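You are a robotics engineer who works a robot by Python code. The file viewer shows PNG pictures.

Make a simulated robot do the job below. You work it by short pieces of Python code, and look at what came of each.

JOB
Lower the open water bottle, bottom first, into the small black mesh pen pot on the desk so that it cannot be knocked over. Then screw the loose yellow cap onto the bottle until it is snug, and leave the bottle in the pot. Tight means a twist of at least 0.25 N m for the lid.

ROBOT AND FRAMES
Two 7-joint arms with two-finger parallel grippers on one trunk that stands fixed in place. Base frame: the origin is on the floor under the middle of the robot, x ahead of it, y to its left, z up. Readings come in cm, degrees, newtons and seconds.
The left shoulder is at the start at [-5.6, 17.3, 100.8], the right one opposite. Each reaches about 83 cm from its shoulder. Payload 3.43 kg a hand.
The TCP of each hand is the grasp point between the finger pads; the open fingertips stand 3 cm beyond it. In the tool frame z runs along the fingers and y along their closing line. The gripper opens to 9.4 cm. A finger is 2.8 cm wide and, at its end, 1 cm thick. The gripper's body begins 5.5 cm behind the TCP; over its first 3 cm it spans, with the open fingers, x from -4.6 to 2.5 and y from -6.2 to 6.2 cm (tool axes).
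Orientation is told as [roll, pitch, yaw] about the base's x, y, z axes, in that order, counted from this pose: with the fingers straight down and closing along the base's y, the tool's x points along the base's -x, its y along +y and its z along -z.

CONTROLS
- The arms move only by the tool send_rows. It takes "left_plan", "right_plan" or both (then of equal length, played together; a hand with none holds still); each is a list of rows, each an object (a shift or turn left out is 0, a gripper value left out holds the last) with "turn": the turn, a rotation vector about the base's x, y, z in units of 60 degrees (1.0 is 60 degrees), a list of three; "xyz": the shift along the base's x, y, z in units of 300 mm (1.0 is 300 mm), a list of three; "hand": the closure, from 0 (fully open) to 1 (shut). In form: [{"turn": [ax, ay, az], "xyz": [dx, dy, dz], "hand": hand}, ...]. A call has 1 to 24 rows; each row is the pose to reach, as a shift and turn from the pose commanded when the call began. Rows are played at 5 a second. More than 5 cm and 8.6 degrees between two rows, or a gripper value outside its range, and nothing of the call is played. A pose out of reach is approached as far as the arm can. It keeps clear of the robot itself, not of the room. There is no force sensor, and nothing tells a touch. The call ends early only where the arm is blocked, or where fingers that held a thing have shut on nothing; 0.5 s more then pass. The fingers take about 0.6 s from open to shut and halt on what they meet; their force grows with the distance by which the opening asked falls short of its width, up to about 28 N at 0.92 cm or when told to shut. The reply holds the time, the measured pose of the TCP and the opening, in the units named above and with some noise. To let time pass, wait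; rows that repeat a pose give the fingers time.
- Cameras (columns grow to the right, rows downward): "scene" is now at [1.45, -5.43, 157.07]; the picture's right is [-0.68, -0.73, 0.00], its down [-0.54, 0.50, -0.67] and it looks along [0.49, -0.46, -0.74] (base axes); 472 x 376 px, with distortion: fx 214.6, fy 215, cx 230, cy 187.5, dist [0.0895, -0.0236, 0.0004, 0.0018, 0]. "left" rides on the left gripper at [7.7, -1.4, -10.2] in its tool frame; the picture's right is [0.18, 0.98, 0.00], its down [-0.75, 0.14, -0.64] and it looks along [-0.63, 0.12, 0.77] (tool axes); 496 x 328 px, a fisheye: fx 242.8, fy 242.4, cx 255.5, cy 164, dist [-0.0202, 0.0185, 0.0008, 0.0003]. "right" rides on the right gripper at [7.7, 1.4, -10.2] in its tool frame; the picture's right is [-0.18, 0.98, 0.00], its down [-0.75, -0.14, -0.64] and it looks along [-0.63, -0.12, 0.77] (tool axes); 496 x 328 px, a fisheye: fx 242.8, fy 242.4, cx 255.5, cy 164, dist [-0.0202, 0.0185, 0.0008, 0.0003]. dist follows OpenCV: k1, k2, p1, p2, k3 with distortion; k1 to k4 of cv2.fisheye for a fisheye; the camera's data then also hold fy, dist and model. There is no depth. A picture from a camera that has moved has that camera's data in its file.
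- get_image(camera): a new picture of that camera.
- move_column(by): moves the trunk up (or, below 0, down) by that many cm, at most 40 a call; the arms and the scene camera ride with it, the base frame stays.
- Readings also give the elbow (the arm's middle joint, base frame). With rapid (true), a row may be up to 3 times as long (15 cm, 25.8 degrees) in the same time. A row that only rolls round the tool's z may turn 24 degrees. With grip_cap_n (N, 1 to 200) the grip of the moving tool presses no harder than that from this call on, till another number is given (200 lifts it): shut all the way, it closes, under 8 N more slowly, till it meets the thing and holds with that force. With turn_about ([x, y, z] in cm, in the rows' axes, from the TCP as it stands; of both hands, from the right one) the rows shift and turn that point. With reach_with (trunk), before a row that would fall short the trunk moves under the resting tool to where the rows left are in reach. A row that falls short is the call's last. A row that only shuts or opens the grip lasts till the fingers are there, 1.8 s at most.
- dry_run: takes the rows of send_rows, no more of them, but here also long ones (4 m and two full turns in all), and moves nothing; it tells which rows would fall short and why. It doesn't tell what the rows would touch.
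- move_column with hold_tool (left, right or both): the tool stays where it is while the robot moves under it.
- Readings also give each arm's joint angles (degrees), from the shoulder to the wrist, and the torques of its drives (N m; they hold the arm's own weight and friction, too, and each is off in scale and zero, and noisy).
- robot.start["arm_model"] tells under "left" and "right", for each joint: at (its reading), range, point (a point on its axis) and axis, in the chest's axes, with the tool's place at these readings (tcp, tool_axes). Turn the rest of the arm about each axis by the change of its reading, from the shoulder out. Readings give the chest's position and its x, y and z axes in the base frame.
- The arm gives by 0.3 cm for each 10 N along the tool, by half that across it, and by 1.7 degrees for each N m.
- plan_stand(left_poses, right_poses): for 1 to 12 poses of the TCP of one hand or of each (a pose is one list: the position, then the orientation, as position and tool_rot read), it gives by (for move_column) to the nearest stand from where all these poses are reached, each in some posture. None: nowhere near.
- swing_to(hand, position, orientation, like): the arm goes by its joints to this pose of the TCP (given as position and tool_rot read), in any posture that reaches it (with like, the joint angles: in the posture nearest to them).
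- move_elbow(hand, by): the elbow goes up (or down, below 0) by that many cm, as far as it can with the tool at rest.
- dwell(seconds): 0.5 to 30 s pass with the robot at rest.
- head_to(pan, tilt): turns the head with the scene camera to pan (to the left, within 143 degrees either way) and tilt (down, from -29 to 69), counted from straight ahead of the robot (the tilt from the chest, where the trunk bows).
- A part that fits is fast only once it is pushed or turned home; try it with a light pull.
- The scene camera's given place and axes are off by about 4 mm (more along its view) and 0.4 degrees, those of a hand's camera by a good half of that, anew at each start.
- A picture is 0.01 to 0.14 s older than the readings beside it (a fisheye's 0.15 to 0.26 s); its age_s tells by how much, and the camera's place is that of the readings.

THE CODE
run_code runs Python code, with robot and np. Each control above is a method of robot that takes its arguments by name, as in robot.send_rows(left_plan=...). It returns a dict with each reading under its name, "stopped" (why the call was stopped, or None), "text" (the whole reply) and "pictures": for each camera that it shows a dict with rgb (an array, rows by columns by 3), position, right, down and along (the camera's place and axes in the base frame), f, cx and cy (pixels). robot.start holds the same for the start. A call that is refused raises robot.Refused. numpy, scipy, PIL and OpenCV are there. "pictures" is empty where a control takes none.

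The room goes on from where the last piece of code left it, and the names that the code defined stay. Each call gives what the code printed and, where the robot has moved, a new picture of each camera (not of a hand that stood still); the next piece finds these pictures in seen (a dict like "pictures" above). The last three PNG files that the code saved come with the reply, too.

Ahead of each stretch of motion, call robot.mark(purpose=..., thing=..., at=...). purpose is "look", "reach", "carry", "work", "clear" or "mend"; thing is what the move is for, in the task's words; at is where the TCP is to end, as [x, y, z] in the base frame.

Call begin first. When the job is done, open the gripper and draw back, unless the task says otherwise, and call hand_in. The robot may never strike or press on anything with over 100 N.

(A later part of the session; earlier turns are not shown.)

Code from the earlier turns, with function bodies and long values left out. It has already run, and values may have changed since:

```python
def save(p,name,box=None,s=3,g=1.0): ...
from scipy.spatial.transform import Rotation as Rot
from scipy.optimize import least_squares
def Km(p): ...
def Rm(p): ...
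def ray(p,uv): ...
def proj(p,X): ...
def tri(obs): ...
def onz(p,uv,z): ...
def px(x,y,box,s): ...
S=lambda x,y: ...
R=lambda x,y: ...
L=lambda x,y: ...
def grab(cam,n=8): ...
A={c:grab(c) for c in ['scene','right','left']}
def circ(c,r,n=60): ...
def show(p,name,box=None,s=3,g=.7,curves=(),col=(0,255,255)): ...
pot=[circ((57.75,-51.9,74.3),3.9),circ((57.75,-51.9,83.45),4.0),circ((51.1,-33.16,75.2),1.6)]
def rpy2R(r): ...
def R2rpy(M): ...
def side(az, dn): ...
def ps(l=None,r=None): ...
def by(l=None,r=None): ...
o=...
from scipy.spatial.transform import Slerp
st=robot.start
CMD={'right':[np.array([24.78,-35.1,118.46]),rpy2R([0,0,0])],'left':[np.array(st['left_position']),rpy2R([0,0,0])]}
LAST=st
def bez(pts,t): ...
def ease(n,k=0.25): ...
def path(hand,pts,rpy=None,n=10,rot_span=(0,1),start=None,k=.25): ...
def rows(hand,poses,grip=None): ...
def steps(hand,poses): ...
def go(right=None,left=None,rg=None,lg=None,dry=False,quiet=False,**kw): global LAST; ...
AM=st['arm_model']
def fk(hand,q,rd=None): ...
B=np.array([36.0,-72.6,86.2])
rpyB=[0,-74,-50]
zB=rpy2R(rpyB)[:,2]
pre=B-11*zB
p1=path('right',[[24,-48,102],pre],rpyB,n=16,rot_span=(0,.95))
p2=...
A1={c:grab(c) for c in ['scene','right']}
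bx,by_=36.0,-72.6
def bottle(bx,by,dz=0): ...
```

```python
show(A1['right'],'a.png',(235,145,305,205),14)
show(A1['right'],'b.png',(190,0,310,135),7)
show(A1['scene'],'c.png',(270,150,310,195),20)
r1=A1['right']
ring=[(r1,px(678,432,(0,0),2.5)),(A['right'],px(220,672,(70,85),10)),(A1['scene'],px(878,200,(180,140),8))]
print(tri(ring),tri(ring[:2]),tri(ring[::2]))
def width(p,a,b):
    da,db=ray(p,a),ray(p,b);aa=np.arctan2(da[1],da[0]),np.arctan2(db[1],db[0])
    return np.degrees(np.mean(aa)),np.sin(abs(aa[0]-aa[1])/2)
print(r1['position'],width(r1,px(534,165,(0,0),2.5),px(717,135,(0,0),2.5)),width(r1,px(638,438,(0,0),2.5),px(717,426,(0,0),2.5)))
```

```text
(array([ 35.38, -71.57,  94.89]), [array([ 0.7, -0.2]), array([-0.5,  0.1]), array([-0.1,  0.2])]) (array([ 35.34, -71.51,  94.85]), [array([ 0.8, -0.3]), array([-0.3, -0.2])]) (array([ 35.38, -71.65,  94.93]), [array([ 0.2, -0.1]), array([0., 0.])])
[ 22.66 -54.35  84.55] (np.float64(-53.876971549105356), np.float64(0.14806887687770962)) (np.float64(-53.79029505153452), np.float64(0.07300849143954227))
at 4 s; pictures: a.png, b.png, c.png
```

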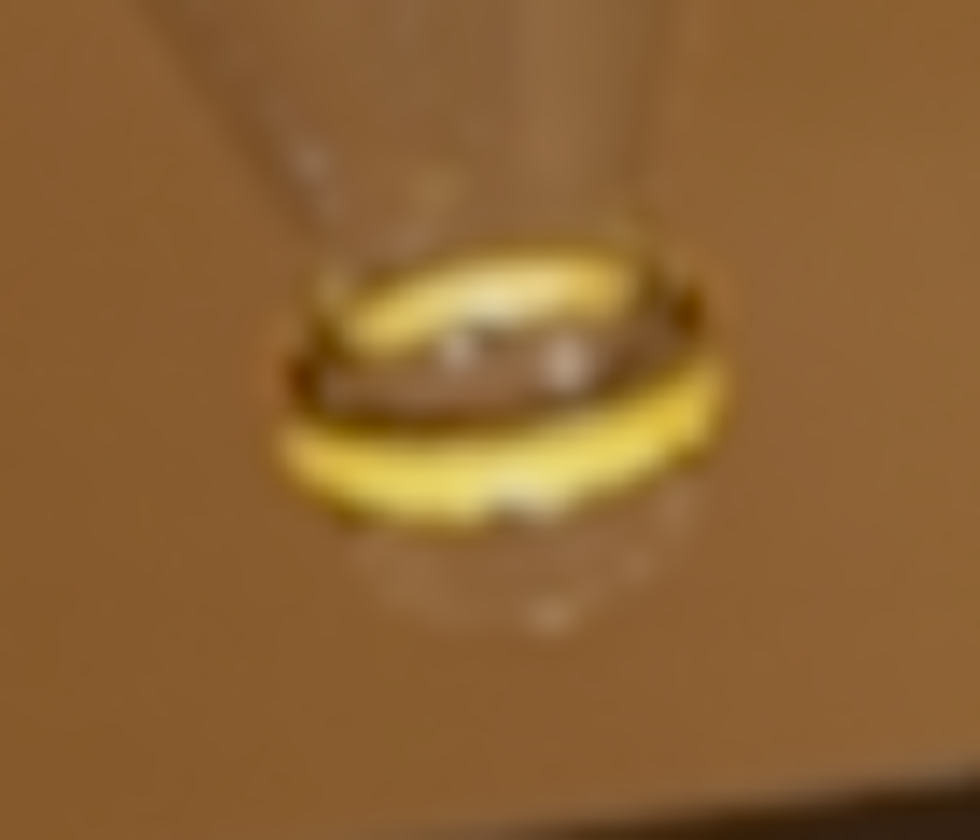

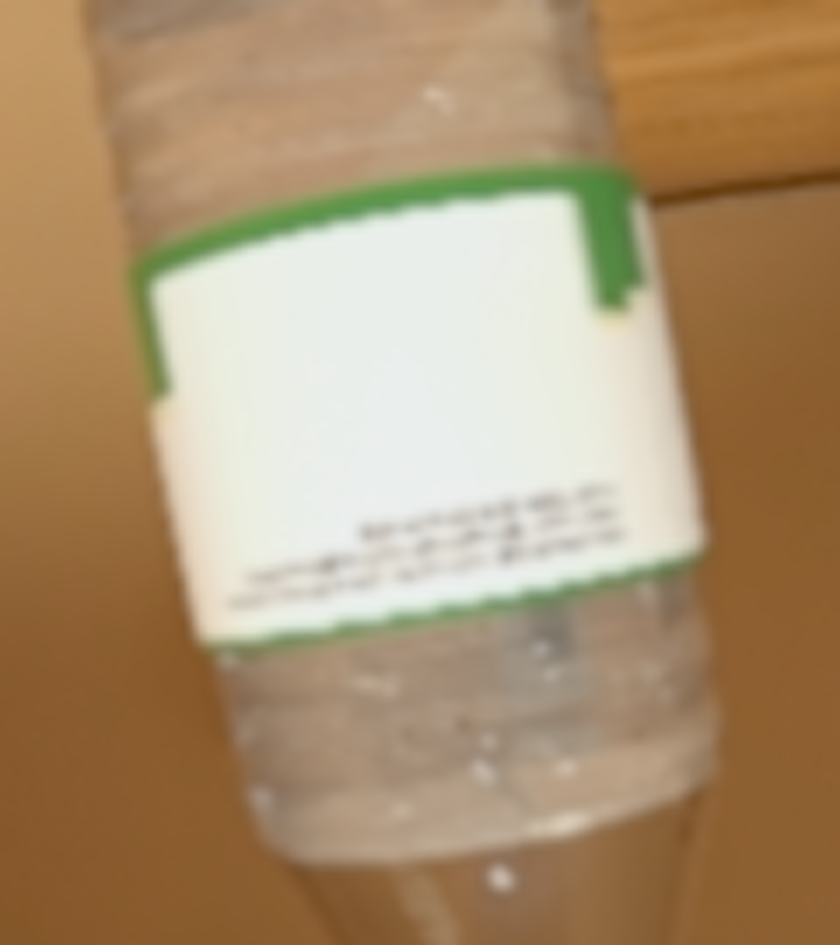

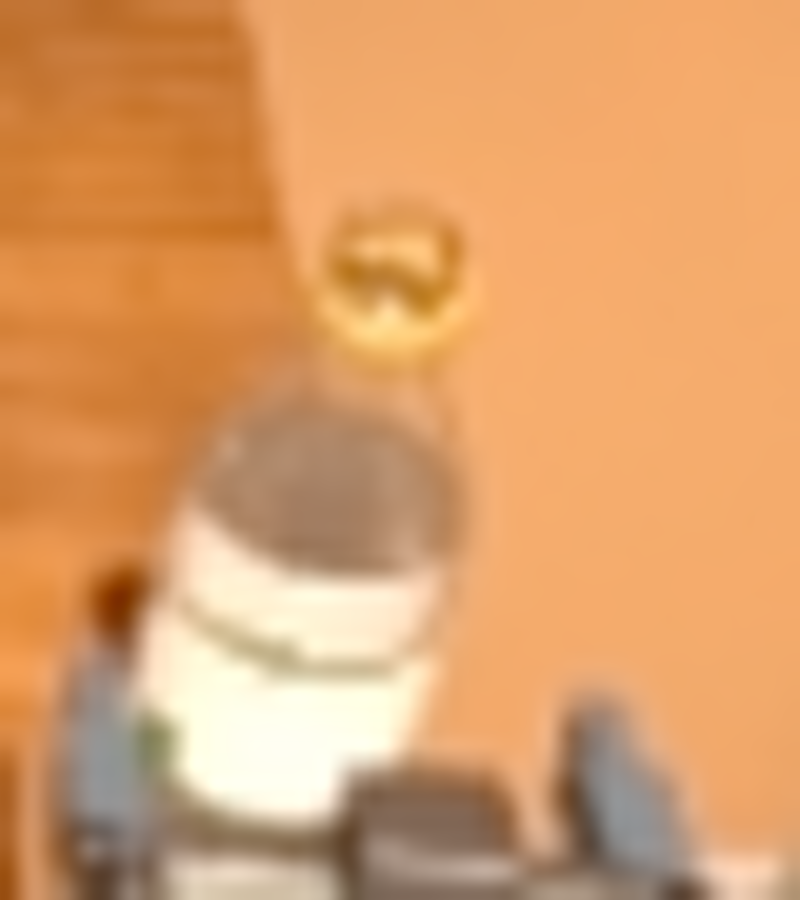

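```python
bx,by_=35.32,-71.63
def onaxis(p,uv,c):
    d=ray(p,uv);o=p['position'];t=((np.array(c)-o[:2])@d[:2])/(d[:2]@d[:2]);X=o+t*d
    return round(X[2],2),round(np.linalg.norm(X[:2]-c),2)
for x,y in [(85,10),(130,265),(200,645),(225,680),(255,820),(290,862),(595,10),(635,180),(705,555),(700,590),(718,760),(700,795)]:
    print((x,y),onaxis(r1,px(x,y,(190,0),7),(bx,by_)))
prof=[(74.3,2.7),(81.1,3.17),(86.15,3.17),(89.2,3.05),(94.65,1.56),(95.15,1.56),(96.55,1.25)]
def bottle(bx,by,dz=0): return [circ((bx,by,z+dz),r) for z,r in prof]
show(r1,'a.png',(235,145,305,205),14,curves=bottle(bx,by_))
show(A['right'],'b.png',(70,85,160,175),10,curves=bottle(bx,by_))
show(A1['scene'],'c.png',(200,165,245,205),20,curves=pot)
```

```text
(85, 10) (np.float64(77.93), np.float64(3.1))
(130, 265) (np.float64(81.37), np.float64(3.16))
(200, 645) (np.float64(86.25), np.float64(3.27))
(225, 680) (np.float64(86.75), np.float64(3.06))
(255, 820) (np.float64(88.59), np.float64(3.06))
(290, 862) (np.float64(89.23), np.float64(2.74))
(595, 10) (np.float64(79.19), np.float64(2.97))
(635, 180) (np.float64(81.46), np.float64(3.05))
(705, 555) (np.float64(86.26), np.float64(3.1))
(700, 590) (np.float64(86.69), np.float64(2.97))
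(718, 760) (np.float64(88.87), np.float64(2.88))
(700, 795) (np.float64(89.31), np.float64(2.59))
at 4 s; pictures: a.png, b.png, c.png
```

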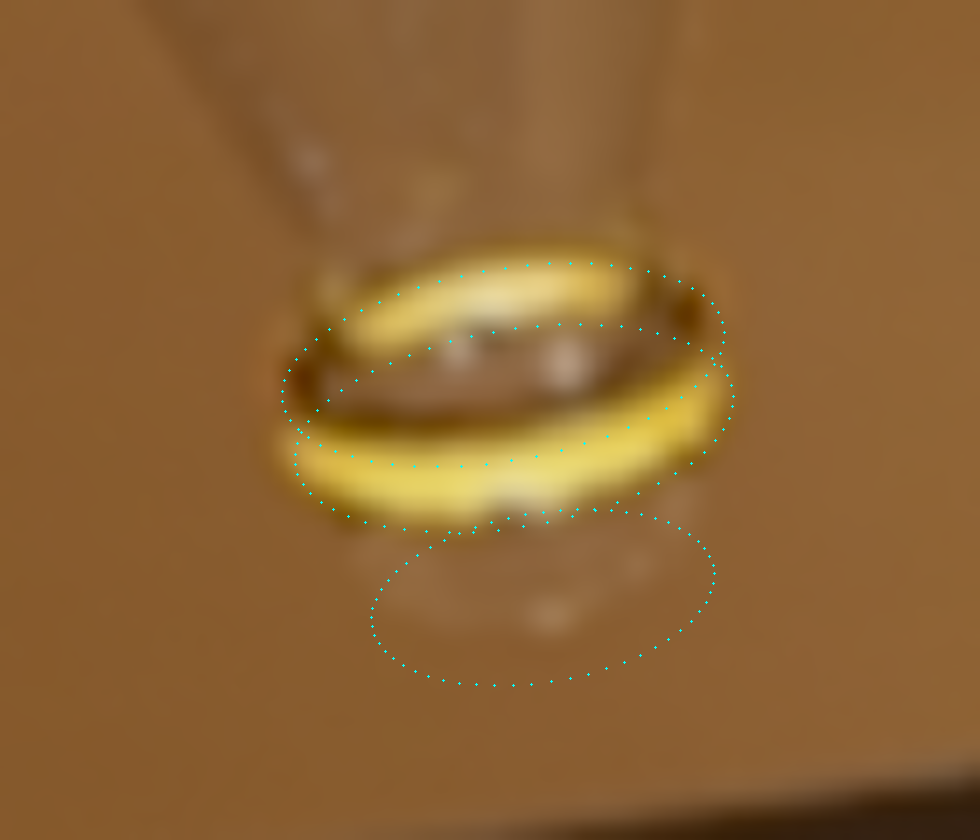

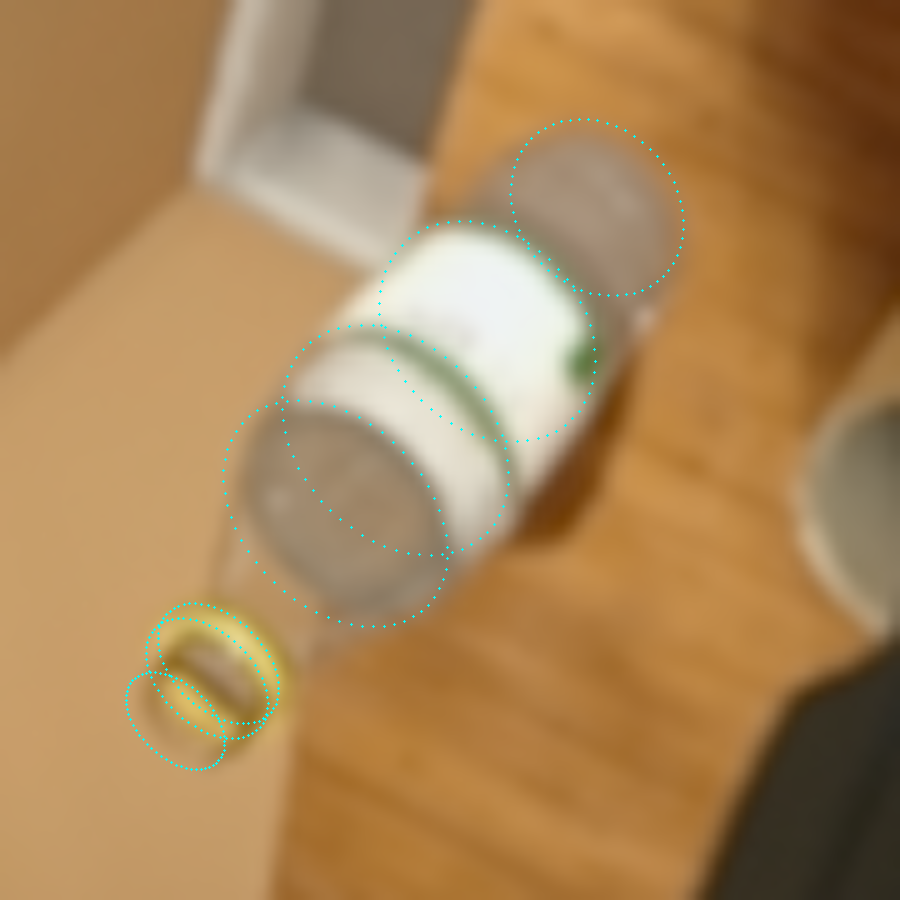

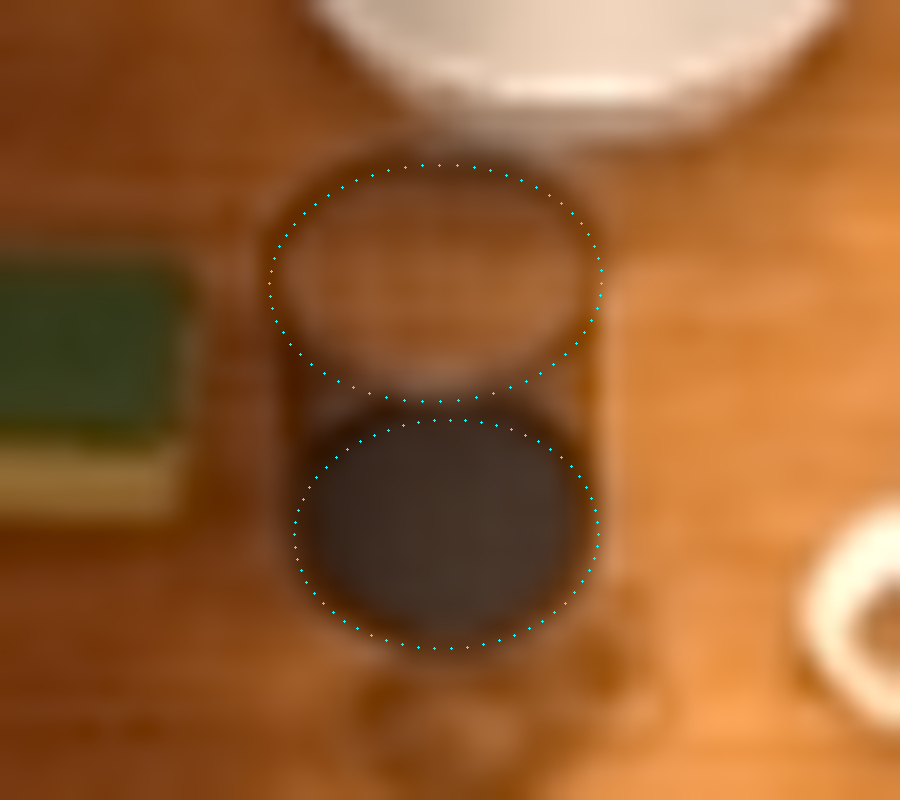

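```python
B=np.array([35.35,-71.65,86.9])
robot.mark(purpose='reach',thing='open water bottle',at=list(B))
p=path('right',[B],None,n=7,k=.35)
o=go(right=p+[p[-1]],rg=[0]*7+[1],grip_cap_n=22)
A2={c:grab(c,4) for c in ['scene','right']}
show(A2['right'],'a.png',None,2.5,curves=bottle(bx,by_))
show(A2['scene'],'b.png',(180,140,320,240),8)
```

```text
clock: 6.7
left_position: [29.57, -3.72, 110.66]
left_tool_rot: [0.0, -0.1, 0.1]
left_opening: 9.38
left_joint angles: [-44.6, 19.8, 2.1, 83.5, -20.3, 86.2, 48.3]
left_joint torques: [-3.98, -7.17, 2.92, -5.97, -0.02, 0.05, -0.13]
left_elbow: [8.69, 18.05, 129.67]
right_position: [35.47, -71.72, 86.89]
right_tool_rot: [-0.2, -73.9, -49.7]
right_opening: 6.58
right_joint angles: [55.4, 36.1, 3.9, 89.6, -4.9, -39.9, -5.3]
right_joint torques: [-2.11, -13.37, 2.2, -4.7, -0.23, -0.75, 0.14]
right_elbow: [9.13, -42.29, 115.08]
right joints allow a turn about the tool's z of: [330.0, -310.0]
trunk travel left (down, up): [-28.4, 5.1]
chest position: [-8.68, 0.09, 101.24]
chest axes: [[0.9903, 0.0, -0.1391], [0.0, 1.0, 0.0001], [0.1391, -0.0001, 0.9903]]
head pan, tilt: [-42.8, 47.7]
at 7 s; pictures: scene, right, a.png, b.png
```

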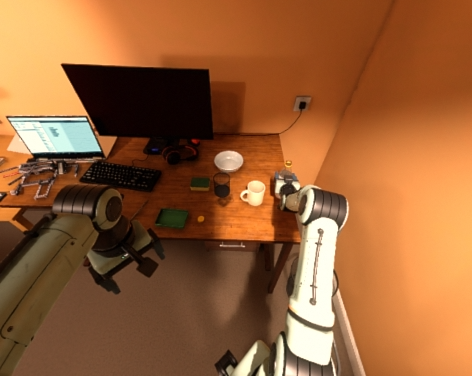

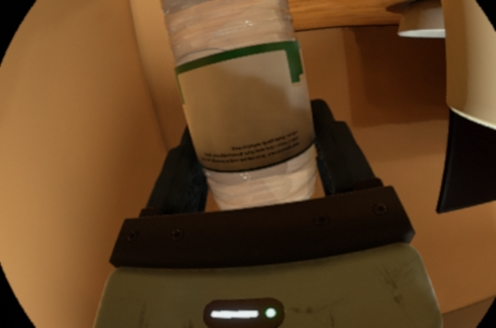

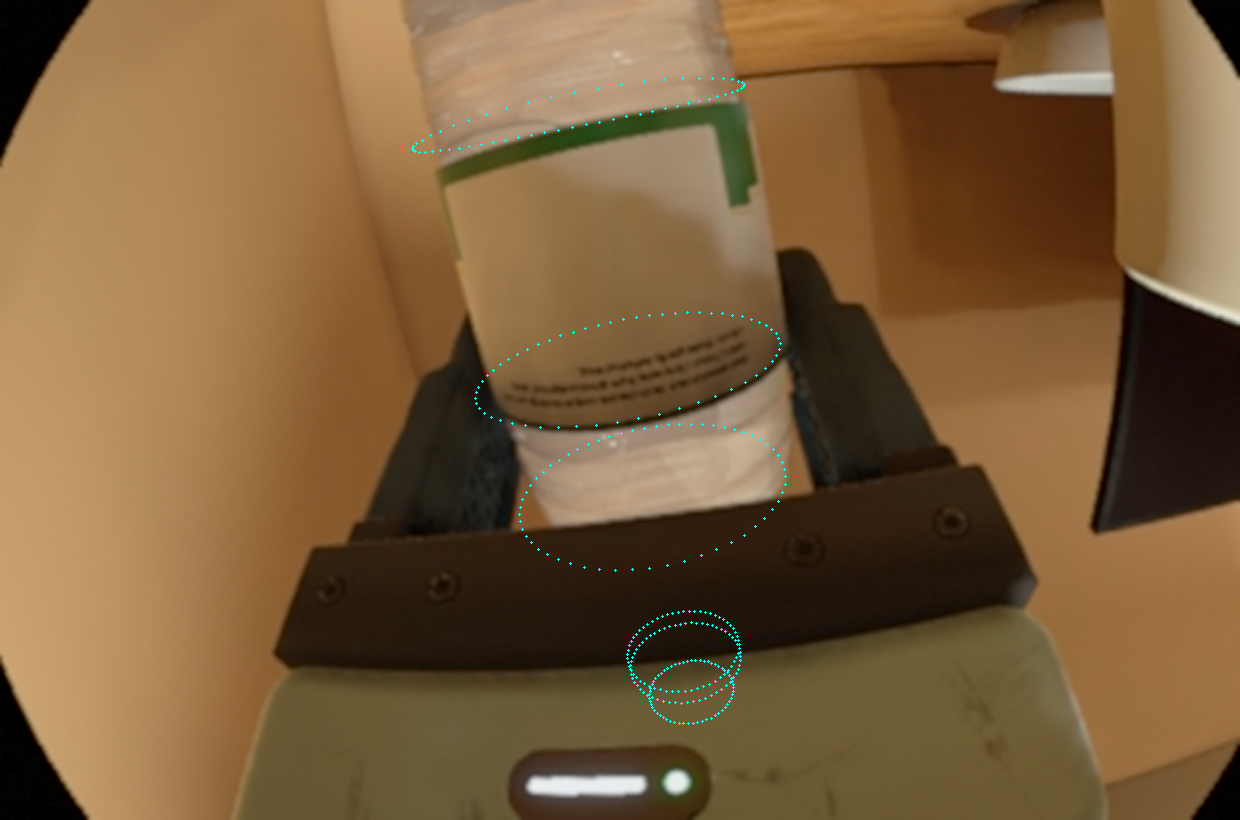

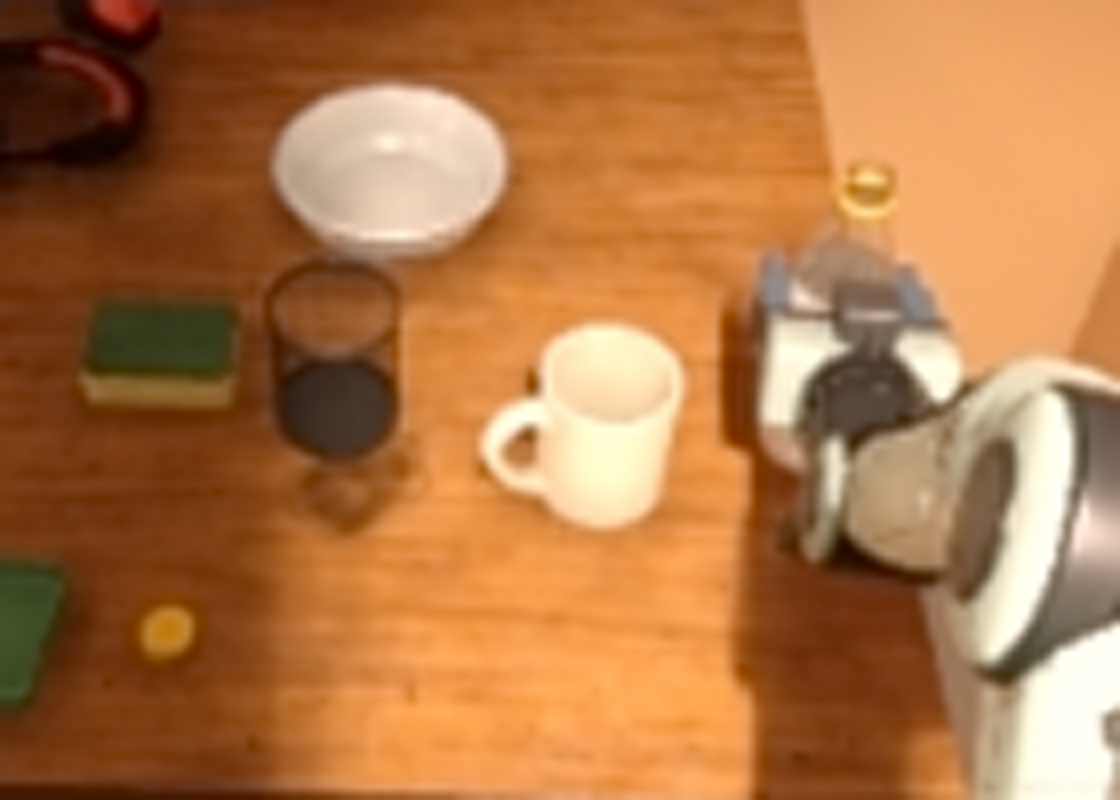

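```python
show(A2['right'],'a.png',(160,20,340,190),6)
show(A2['scene'],'b.png',(270,150,310,195),20)
print(A2['right']['position'],Rm(A2['right']))
r2=A2['right']
print(width(r2,px(441,190,(0,0),2.5),px(750,125,(0,0),2.5)),width(r2,px(487,385,(0,0),2.5),px(785,330,(0,0),2.5)))
print(np.degrees(np.arctan2(*(np.array(LAST['right_position'])-r2['position'])[1::-1])),np.linalg.norm((np.array(LAST['right_position'])-r2['position'])[:2]))
```

```text
[ 28.94 -61.57  82.29] [[ 0.78  0.59  0.17]
 [-0.37  0.22  0.9 ]
 [ 0.5  -0.77  0.39]]
(np.float64(-56.747575768815636), np.float64(0.2504866706997669)) (np.float64(-56.5317725746349), np.float64(0.25896321721953525))
-57.24480706087613 12.069109329192438
at 7 s; pictures: a.png, b.png
```

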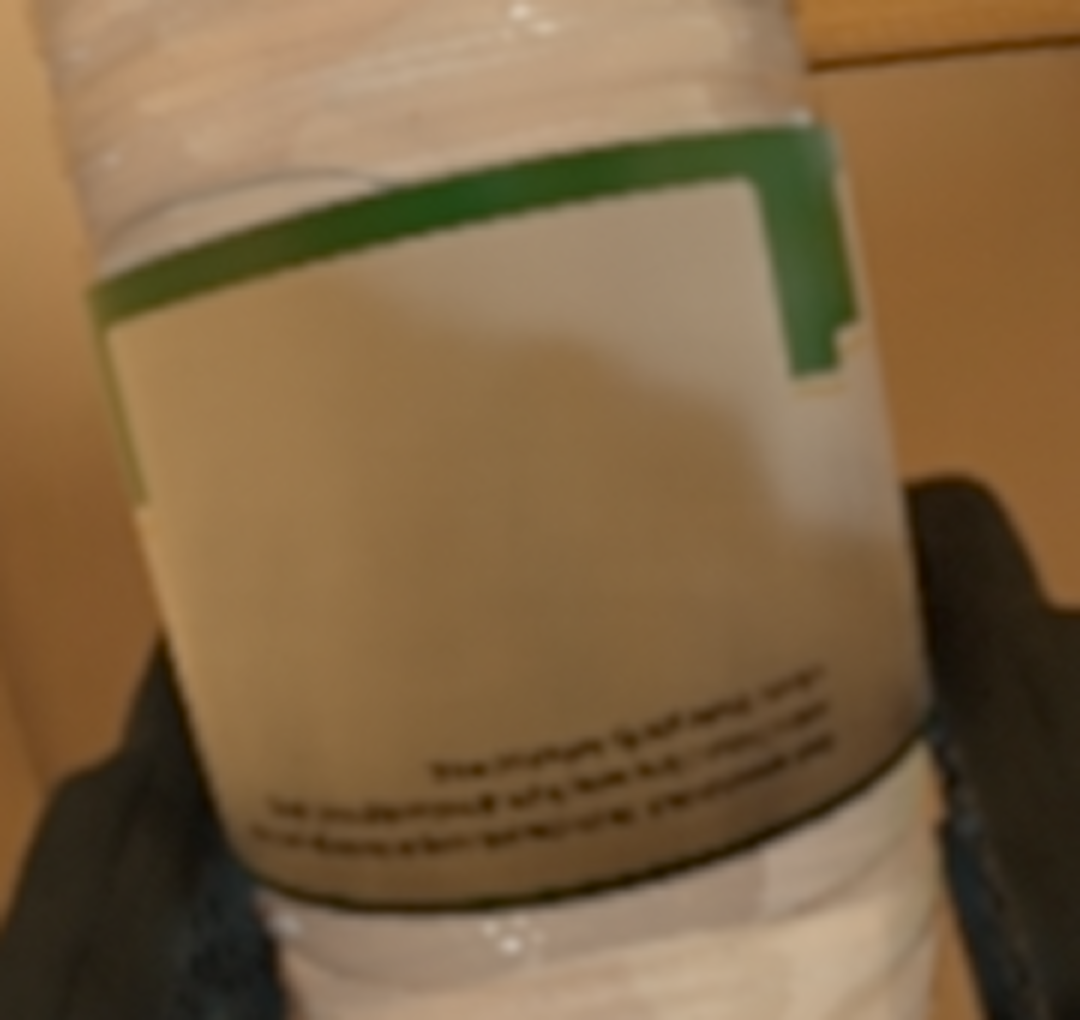

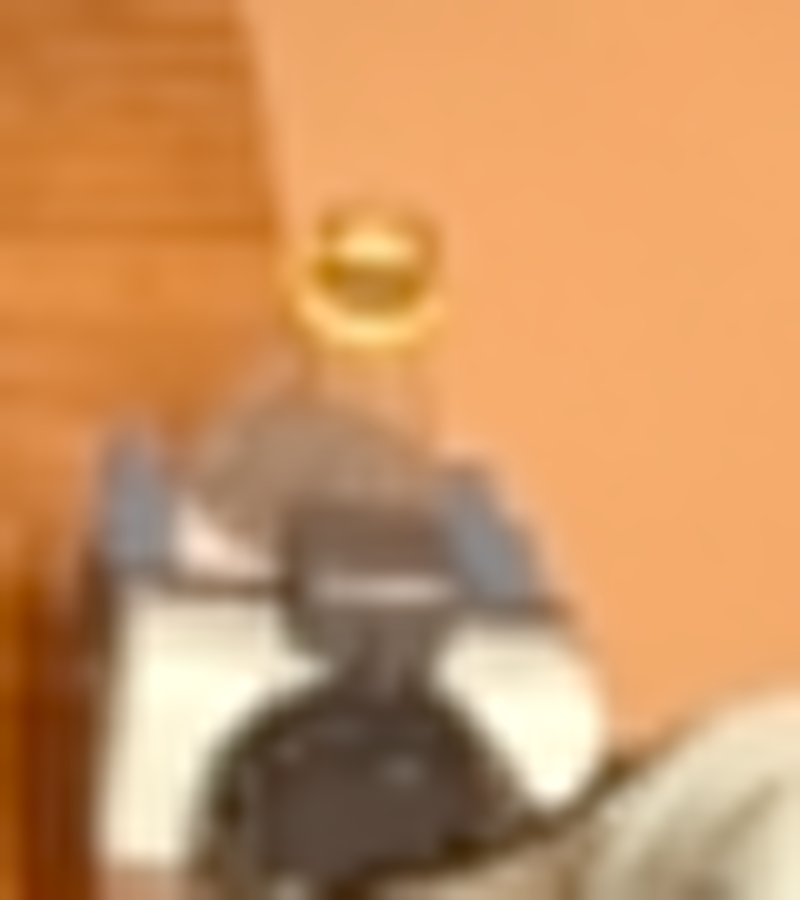

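```python
print('mug rim',onaxis(r1,px(918,134,(0,0),2.5),(42.6,-60.4)),onaxis(r1,px(1171,136,(0,0),2.5),(42.6,-60.4)))
print('handle',onz(A1['scene'],px(483,445,(180,140),8),79.5))
H=np.array([57.05,-51.5,99.0]);rpyP=[0,-74,-30]
pr=path('right',[B+[0,0,13],B+[0,0,16],[46,-61,100.5],H],rpyP,n=20,rot_span=(.3,1),k=.3)
for p,M in pr: print(p,round(np.hypot(p[0]+.6-42.6,p[1]-.6+60.4),1))
Lw=np.array([38,-13,93.]);rpyL=[0,-74,-54]
pl=path('left',[Lw],rpyL,n=20,k=.3)
go(right=pr,left=pl,dry=True)
W=np.array([41.,-42.])
go(left=[pl[-1],(np.array([34,-32.3,90.5]),rpy2R(rpyL)),(np.array([41,-42,87.]),rpy2R(rpyL))],dry=True)
```

```text
mug rim (np.float64(84.63), np.float64(3.66)) (np.float64(84.61), np.float64(4.64))
handle [ 46.46 -53.56  79.5 ]
[ 35.35 -71.65  87.33] 13.6
[ 35.35 -71.65  88.54] 13.6
[ 35.37 -71.63  90.32] 13.6
[ 35.42 -71.58  92.4 ] 13.5
[ 35.58 -71.42  94.47] 13.3
[ 35.9  -71.11  96.3 ] 12.8
[ 36.41 -70.6   97.79] 12.2
[ 37.15 -69.88  98.93] 11.2
[ 38.13 -68.93  99.75] 9.9
[ 39.37 -67.73 100.31] 8.4
[ 40.87 -66.28 100.61] 6.6
[ 42.64 -64.6  100.71] 4.8
[ 44.66 -62.7  100.64] 3.9
[ 46.91 -60.6  100.43] 5.0
[ 49.34 -58.36 100.12] 7.5
[ 51.75 -56.17  99.77] 10.4
[ 53.91 -54.24  99.45] 13.1
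[ 55.61 -52.75  99.2 ] 15.3
[ 56.68 -51.82  99.05] 16.7
[ 57.05 -51.5   99.  ] 17.2
[(np.float64(3.3183301276633204), np.float64(1.824333420242982)), (np.float64(1.382661871943643), np.float64(5.70011710196564))]
every row is in reach
[(np.float64(21.65427902286289), np.float64(89.27123014931072))]
every row is in reach
at 7 s; pictures: scene
```

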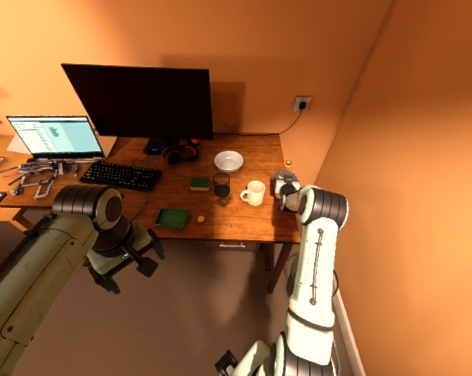

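```python
show(A1['scene'],'a.png',(185,145,275,230),12,g=.9)
show(A['left'],'b.png',(0,55,135,190),8)
show(A['right'],'c.png',(140,95,300,200),8)
```

```text
at 7 s; pictures: a.png, b.png, c.png
```

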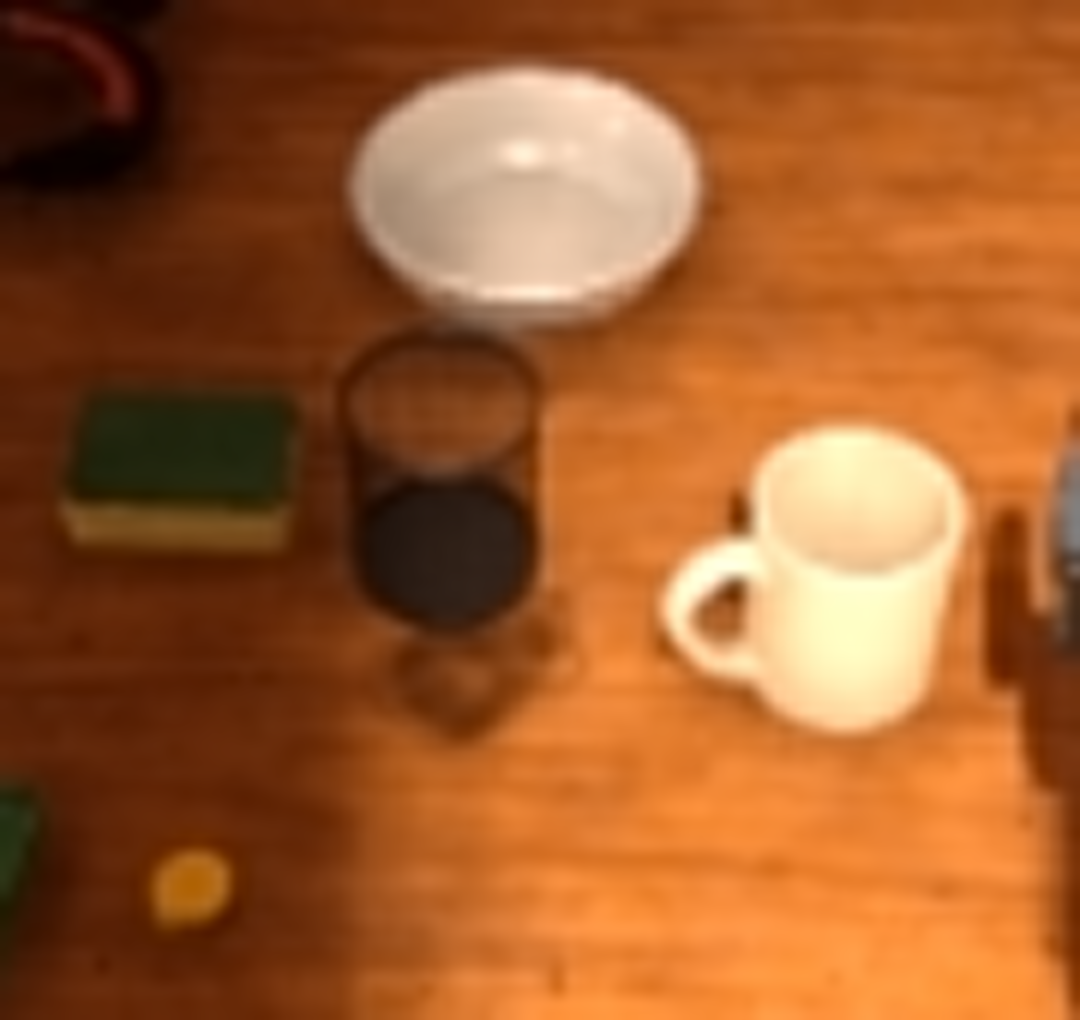

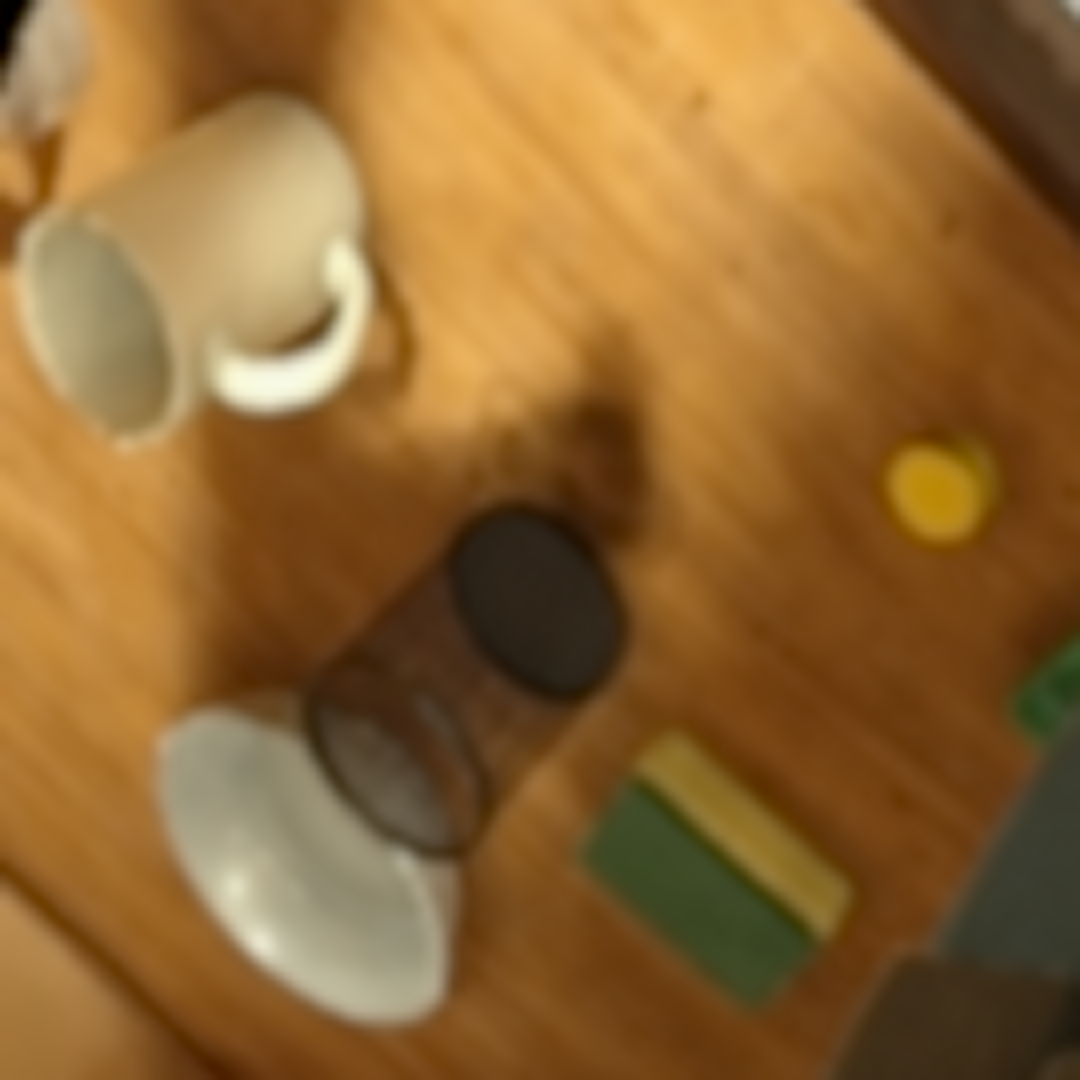

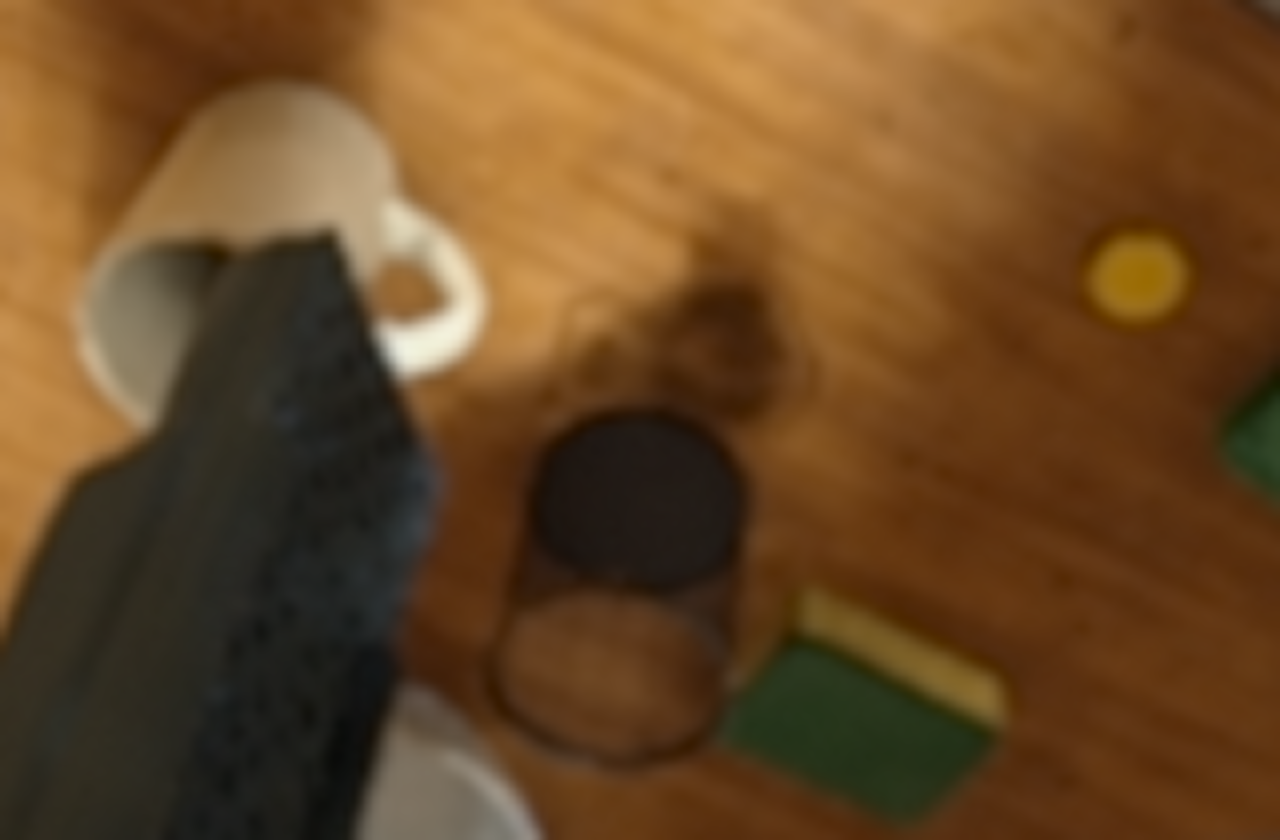

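```python
CAL={c:np.zeros(6) for c in ['scene','right','left']}
def cal(p,cam,v=None):
    v=CAL[cam] if v is None else v
    q=dict(p);M=Rm(p);q['position']=p['position']+v[:3]@M
    M2=Rot.from_rotvec(v[3:],degrees=True).as_matrix().T@M
    q['right'],q['down'],q['along']=M2;return q
OBS=[]  # (name, cam, pic, uv, sigma)
def add(name,cam,p,box,s,pts,sg=.5):
    for x,y in pts: OBS.append((name,cam,p,px(x,y,box,s),sg))
sv=('scene',A1['scene'],(185,145),12);lv=('left',A['left'],(0,55),8);rv=('right',A['right'],(140,95),8)
add('c_pottop',*sv,[(342,405),(538,402),(440,335),(440,478),(370,355),(510,355)])
add('c_pottop',*lv,[(313,720),(345,790),(445,850),(483,800),(360,668),(455,722)])
add('c_pottop',*rv,[(493,675),(620,764),(540,738),(700,738),(610,585)])
add('c_potbot',*sv,[(356,555),(537,555),(447,630),(385,610),(510,610)])
add('c_potbot',*lv,[(515,503),(628,620),(565,701),(450,580),(485,660),(590,540)])
add('c_potbot',*rv,[(640,408),(747,500),(532,500),(715,435),(565,435)])
add('c_mug',*sv,[(860,425),(967,505),(752,495),(785,445),(940,455)])
add('c_mug',*lv,[(19,270),(50,370),(130,447),(60,212),(188,390)])
add('c_mug',*rv,[(80,325),(110,395),(145,428),(100,270)])
add('c_mug','right',r1,(0,0),2.5,[(918,134),(1171,136),(1045,139)],.7)
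add('c_mug','right',r2,(0,0),2.5,[(1125,268),(1170,298),(1235,325)],.7)
add('c_bowl',*sv,[(351,185),(702,185),(530,66),(525,303),(410,95),(650,98)])
add('c_bowl',*lv,[(159,780),(205,900),(300,997),(385,1024),(447,965),(210,708)])
add('c_bowl','right',r2,(0,0),2.5,[(995,87),(1100,94)],1.0)
add('cap',*sv,[(192,884)]);add('cap',*lv,[(936,494)]);add('cap',*rv,[(1138,281)])
add('m1',*sv,[(556,976)]);add('m1',*lv,[(697,98)]);add('m1','right',A['right'],(60,0),4,[(732,366)])
add('m2',*sv,[(99,962)],.8);add('m2',*lv,[(947,218)][:0]);
add('sp1',*sv,[(298,396)]);add('sp1',*lv,[(580,855)]);add('sp1',*rv,[(720,738)])
add('sp2',*sv,[(88,392)]);add('sp2',*lv,[(757,1010)]);add('sp2',*rv,[(908,826)])
add('sp3',*sv,[(62,498)]);add('sp3',*lv,[(818,945)]);add('sp3',*rv,[(1003,733)])
add('ring','right',r1,(235,145),14,[(503,388)]);add('ring','right',A['right'],(70,85),10,[(220,672)]);add('ring','scene',A1['scene'],(270,150),20,[(396,295)])
add('corner','scene',A['scene'],(130,110),6,[(1024,787)],.7);add('corner','right',A['right'],(60,0),4,[(356,45)],.7)
add('mon','scene',A['scene'],(130,110),6,[(499,176)],.7);add('mon','left',A['left'],(0,20),5,[(216,932)],.7);add('mon','right',r1,(0,0),2.5,[(1063,141)][:0])
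add('montop','scene',A1['scene'],(0,0),1,[(209.3,68.5)],1);add('montop','right',r1,(0,0),2.5,[(1054,466)],.7);add('montop','right',r2,(0,0),2.5,[(1091,534)],.7)
OBS=[o for o in OBS if o[0]!='m2']
INIT={'c_pottop':[57.7,-51.9,83.5,4],'c_potbot':[57.7,-51.9,74.3,4],'c_mug':[42,-60,84,4.1],'c_bowl':[69,-67,79,8]}
def bundle(verbose=True):
    names=list(dict.fromkeys(o[0] for o in OBS));x0=[];ix={}
    for n in names:
        if n not in INIT: INIT[n]=list(tri([(o[2],o[3]) for o in OBS if o[0]==n])[0])
        ix[n]=slice(18+len(x0),18+len(x0)+len(INIT[n]));x0+=list(INIT[n])
    cams=['scene','right','left'];sg=np.array([.4,.4,.7,.4,.4,.4]+[.22,.22,.4,.22,.22,.22]*2)
    grp={}
    for o in OBS: grp.setdefault((o[0],o[1],id(o[2])),[]).append(o)
    def res(x,det=False):
        out=[x[:18]/sg];D={}
        for (n,c,_),g in grp.items():
            k=cams.index(c);p=cal(g[0][2],c,x[6*k:6*k+6]);v=x[ix[n]];uv=np.array([o[3] for o in g]);s=np.array([o[4] for o in g])
            if n.startswith('c_'):
                u=proj(p,circ(v[:3],v[3],181));a=u[:-1];d=u[1:]-a
                w=uv[:,None]-a[None];t=np.clip((w*d).sum(2)/(d*d).sum(1),0,1);e=w-t[...,None]*d
                j=np.linalg.norm(e,axis=2).argmin(1);ee=e[np.arange(len(j)),j]
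                r=np.linalg.norm(ee,axis=1)*np.sign(ee[:,0]*d[j,1]-ee[:,1]*d[j,0]);out.append(r/s)
            else:
                r=(proj(p,v)-uv);out.append((r/s[:,None]).ravel())
            D[(n,c,_%1000)]=r.ravel()
        return D if det else np.concatenate(out)
    s=least_squares(res,np.r_[np.concatenate([CAL[c] for c in cams]),x0],loss='soft_l1',f_scale=2,diff_step=None)
    sd=np.sqrt(np.diag(np.linalg.pinv(s.jac.T@s.jac)))
    for k,c in enumerate(cams): CAL[c]=s.x[6*k:6*k+6];print(c,CAL[c],sd[6*k:6*k+6])
    for n in names: INIT[n]=list(s.x[ix[n]]);print(n,s.x[ix[n]],sd[ix[n]])
    print('cost',s.cost,len(s.fun),len(s.x))
    for k,v in res(s.x,True).items():
        if np.abs(v).max()>1: print('big',k,v)
bundle()
```

```text
scene [-0.03  0.13  0.43 -0.18  0.09 -0.15] [0.34 0.34 0.4  0.2  0.2  0.22]
right [ 0.13 -0.05 -0.37 -0.07  0.    0.17] [0.19 0.16 0.13 0.17 0.16 0.19]
left [-0.12 -0.02 -0.49  0.18 -0.09  0.06] [0.21 0.18 0.25 0.19 0.18 0.17]
c_pottop [ 56.72 -51.27  84.31   3.83] [0.3  0.31 0.31 0.06]
c_potbot [ 56.45 -51.09  75.77   4.07] [0.33 0.33 0.4  0.07]
c_mug [ 41.78 -59.1   84.55   4.02] [0.17 0.2  0.16 0.07]
c_bowl [ 68.42 -66.59  79.6    8.12] [0.29 0.27 0.22 0.09]
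cap [ 50.24 -32.92  76.19] [0.3  0.27 0.46]
m1 [ 38.46 -40.6   75.1 ] [0.22 0.28 0.43]
sp1 [ 65.7  -50.57  78.25] [0.47 0.38 0.48]
sp2 [ 72.75 -44.78  77.49] [0.55 0.37 0.51]
sp3 [ 67.83 -40.18  78.1 ] [0.49 0.33 0.49]
ring [ 35.31 -71.44  94.82] [0.13 0.22 0.16]
corner [ 13.86 -55.69  77.26] [0.2  0.7  1.35]
mon [ 82.91 -67.54  84.99] [1.35 1.26 0.94]
montop [ 83.52 -68.51 120.1 ] [0.5  0.33 0.35]
cost 29.95887607970353 135 61
big ('c_potbot', 'left', 912) [ 0.   -0.37 -0.14 -0.47 -1.04 -0.91]
big ('c_potbot', 'right', 304) [-0.36  1.3   0.35 -0.08  0.49]
big ('c_mug', 'right', 608) [1.83 0.67 1.83]
at 7 s; pictures: none, as the robot has not moved
```

```python
H=np.array([56.15,-50.95,99.0])
pr=path('right',[B+[0,0,13],B+[0,0,16],[45.5,-60.5,100.5],H],rpyP,n=20,rot_span=(.3,1),k=.3)
robot.mark(purpose='carry',thing='open water bottle',at=[56.15,-50.95,87.4])
o=go(right=pr,left=pl)
A3={c:grab(c) for c in ['scene','right','left']}
def potm(x,y,z0=75.1,z1=84.6): return [circ((x,y,z0),3.9),circ((x,y,z1),3.9)]
prof=[(75,2.8),(81.3,3.25),(86.2,3.25),(94.8,1.6),(96.05,1.28)]
cv=potm(56.6,-51.2)+bottle(56.6,-51.2,12.0)
def auto(p,cam,name,c,w,h,s,curves=(),g=.7):
    q=cal(p,cam);u=proj(q,c)[0];x0=int(np.clip(u[0]-w/2,0,p['rgb'].shape[1]-w));y0=int(np.clip(u[1]-h/2,0,p['rgb'].shape[0]-h))
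    show(q,name,(x0,y0,x0+w,y0+h),s,g,curves);print(name,cam,(x0,y0),s)
auto(A3['left'],'left','a.png',(56.6,-51.2,90),140,150,7,cv)
auto(A3['scene'],'scene','b.png',(56.6,-51.2,90),80,90,11,cv)
```

```text
clock: 11.9
left_position: [38.03, -13.0, 93.08]
left_tool_rot: [-0.4, -73.9, -53.4]
left_opening: 9.38
left_joint angles: [29.7, 68.1, 70.3, 125.0, -163.8, 36.7, 81.8]
left_joint torques: [-4.22, -8.5, 8.52, 0.28, -0.57, -0.23, -0.07]
left_elbow: [23.09, 32.61, 103.2]
right_position: [56.28, -50.91, 99.11]
right_tool_rot: [0.4, -73.9, -30.3]
right_opening: 6.61
right_joint angles: [25.7, 29.4, 3.3, 84.3, 17.2, -25.8, -30.7]
right_joint torques: [-3.27, -14.94, 4.08, -7.05, -0.65, -1.12, 0.14]
right_elbow: [14.65, -33.72, 120.11]
left joints allow a turn about the tool's z of: [250.0, -150.0]
right joints allow a turn about the tool's z of: [330.0, -280.0]
trunk travel left (down, up): [-28.4, 5.1]
chest position: [-8.63, 0.08, 101.26]
chest axes: [[0.9902, 0.0001, -0.1393], [0.0, 1.0, 0.0003], [0.1393, -0.0003, 0.9902]]
head pan, tilt: [-42.8, 47.7]
a.png left (145, 0) 7
b.png scene (181, 124) 11
at 12 s; pictures: scene, right, left, a.png, b.png
```

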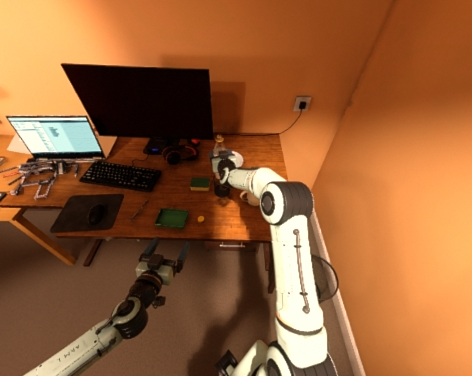

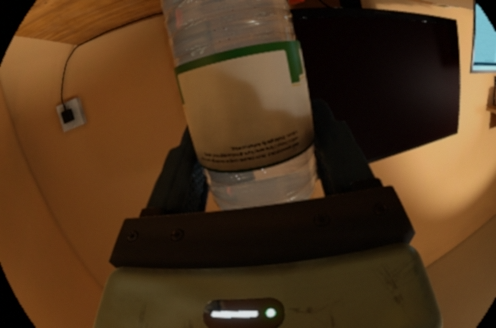

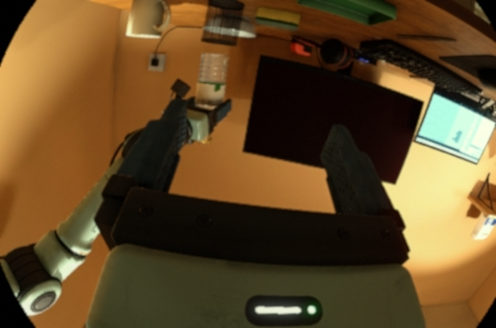

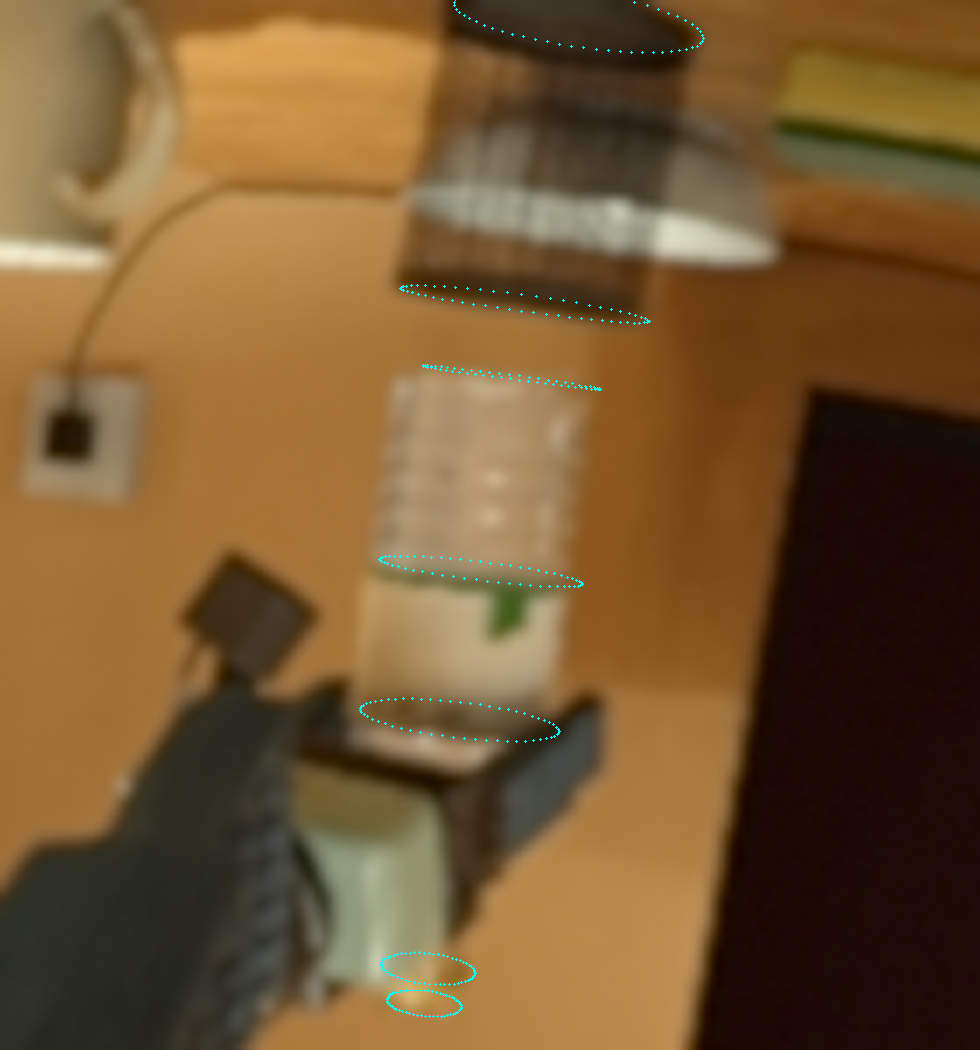

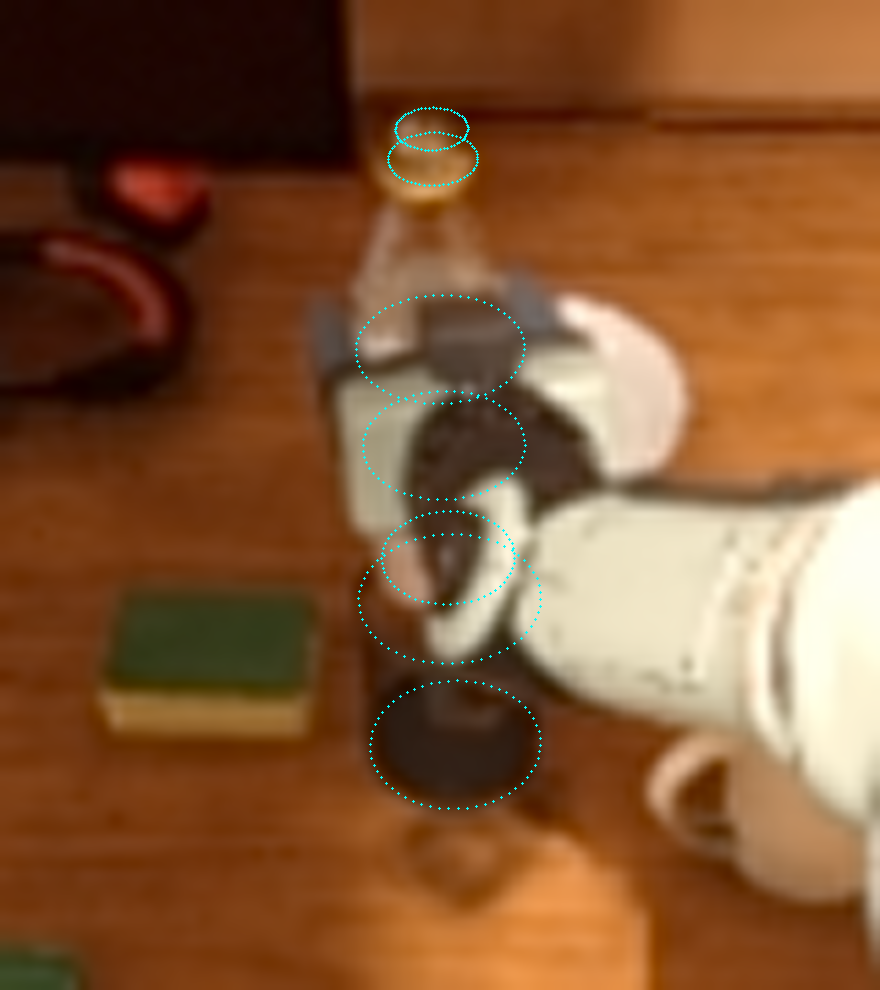

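```python
show(A3['left'],'a.png',(120,0,310,150),7,g=.8)
show(A3['scene'],'b.png',(200,128,245,203),14)
show(A3['left'],'c.png',(230,0,440,195),5)
print(Rm(A3['left']),A3['left']['position'],A3['scene']['position'],Rm(A3['scene']))
```

```text
[[ 0.76  0.62 -0.18]
 [-0.13  0.41  0.9 ]
 [ 0.63 -0.67  0.39]] [29.69 -4.19 88.49] [  1.48  -5.47 157.08] [[-0.68 -0.73  0.  ]
 [-0.54  0.5  -0.67]
 [ 0.49 -0.46 -0.74]]
at 12 s; pictures: a.png, b.png, c.png
```

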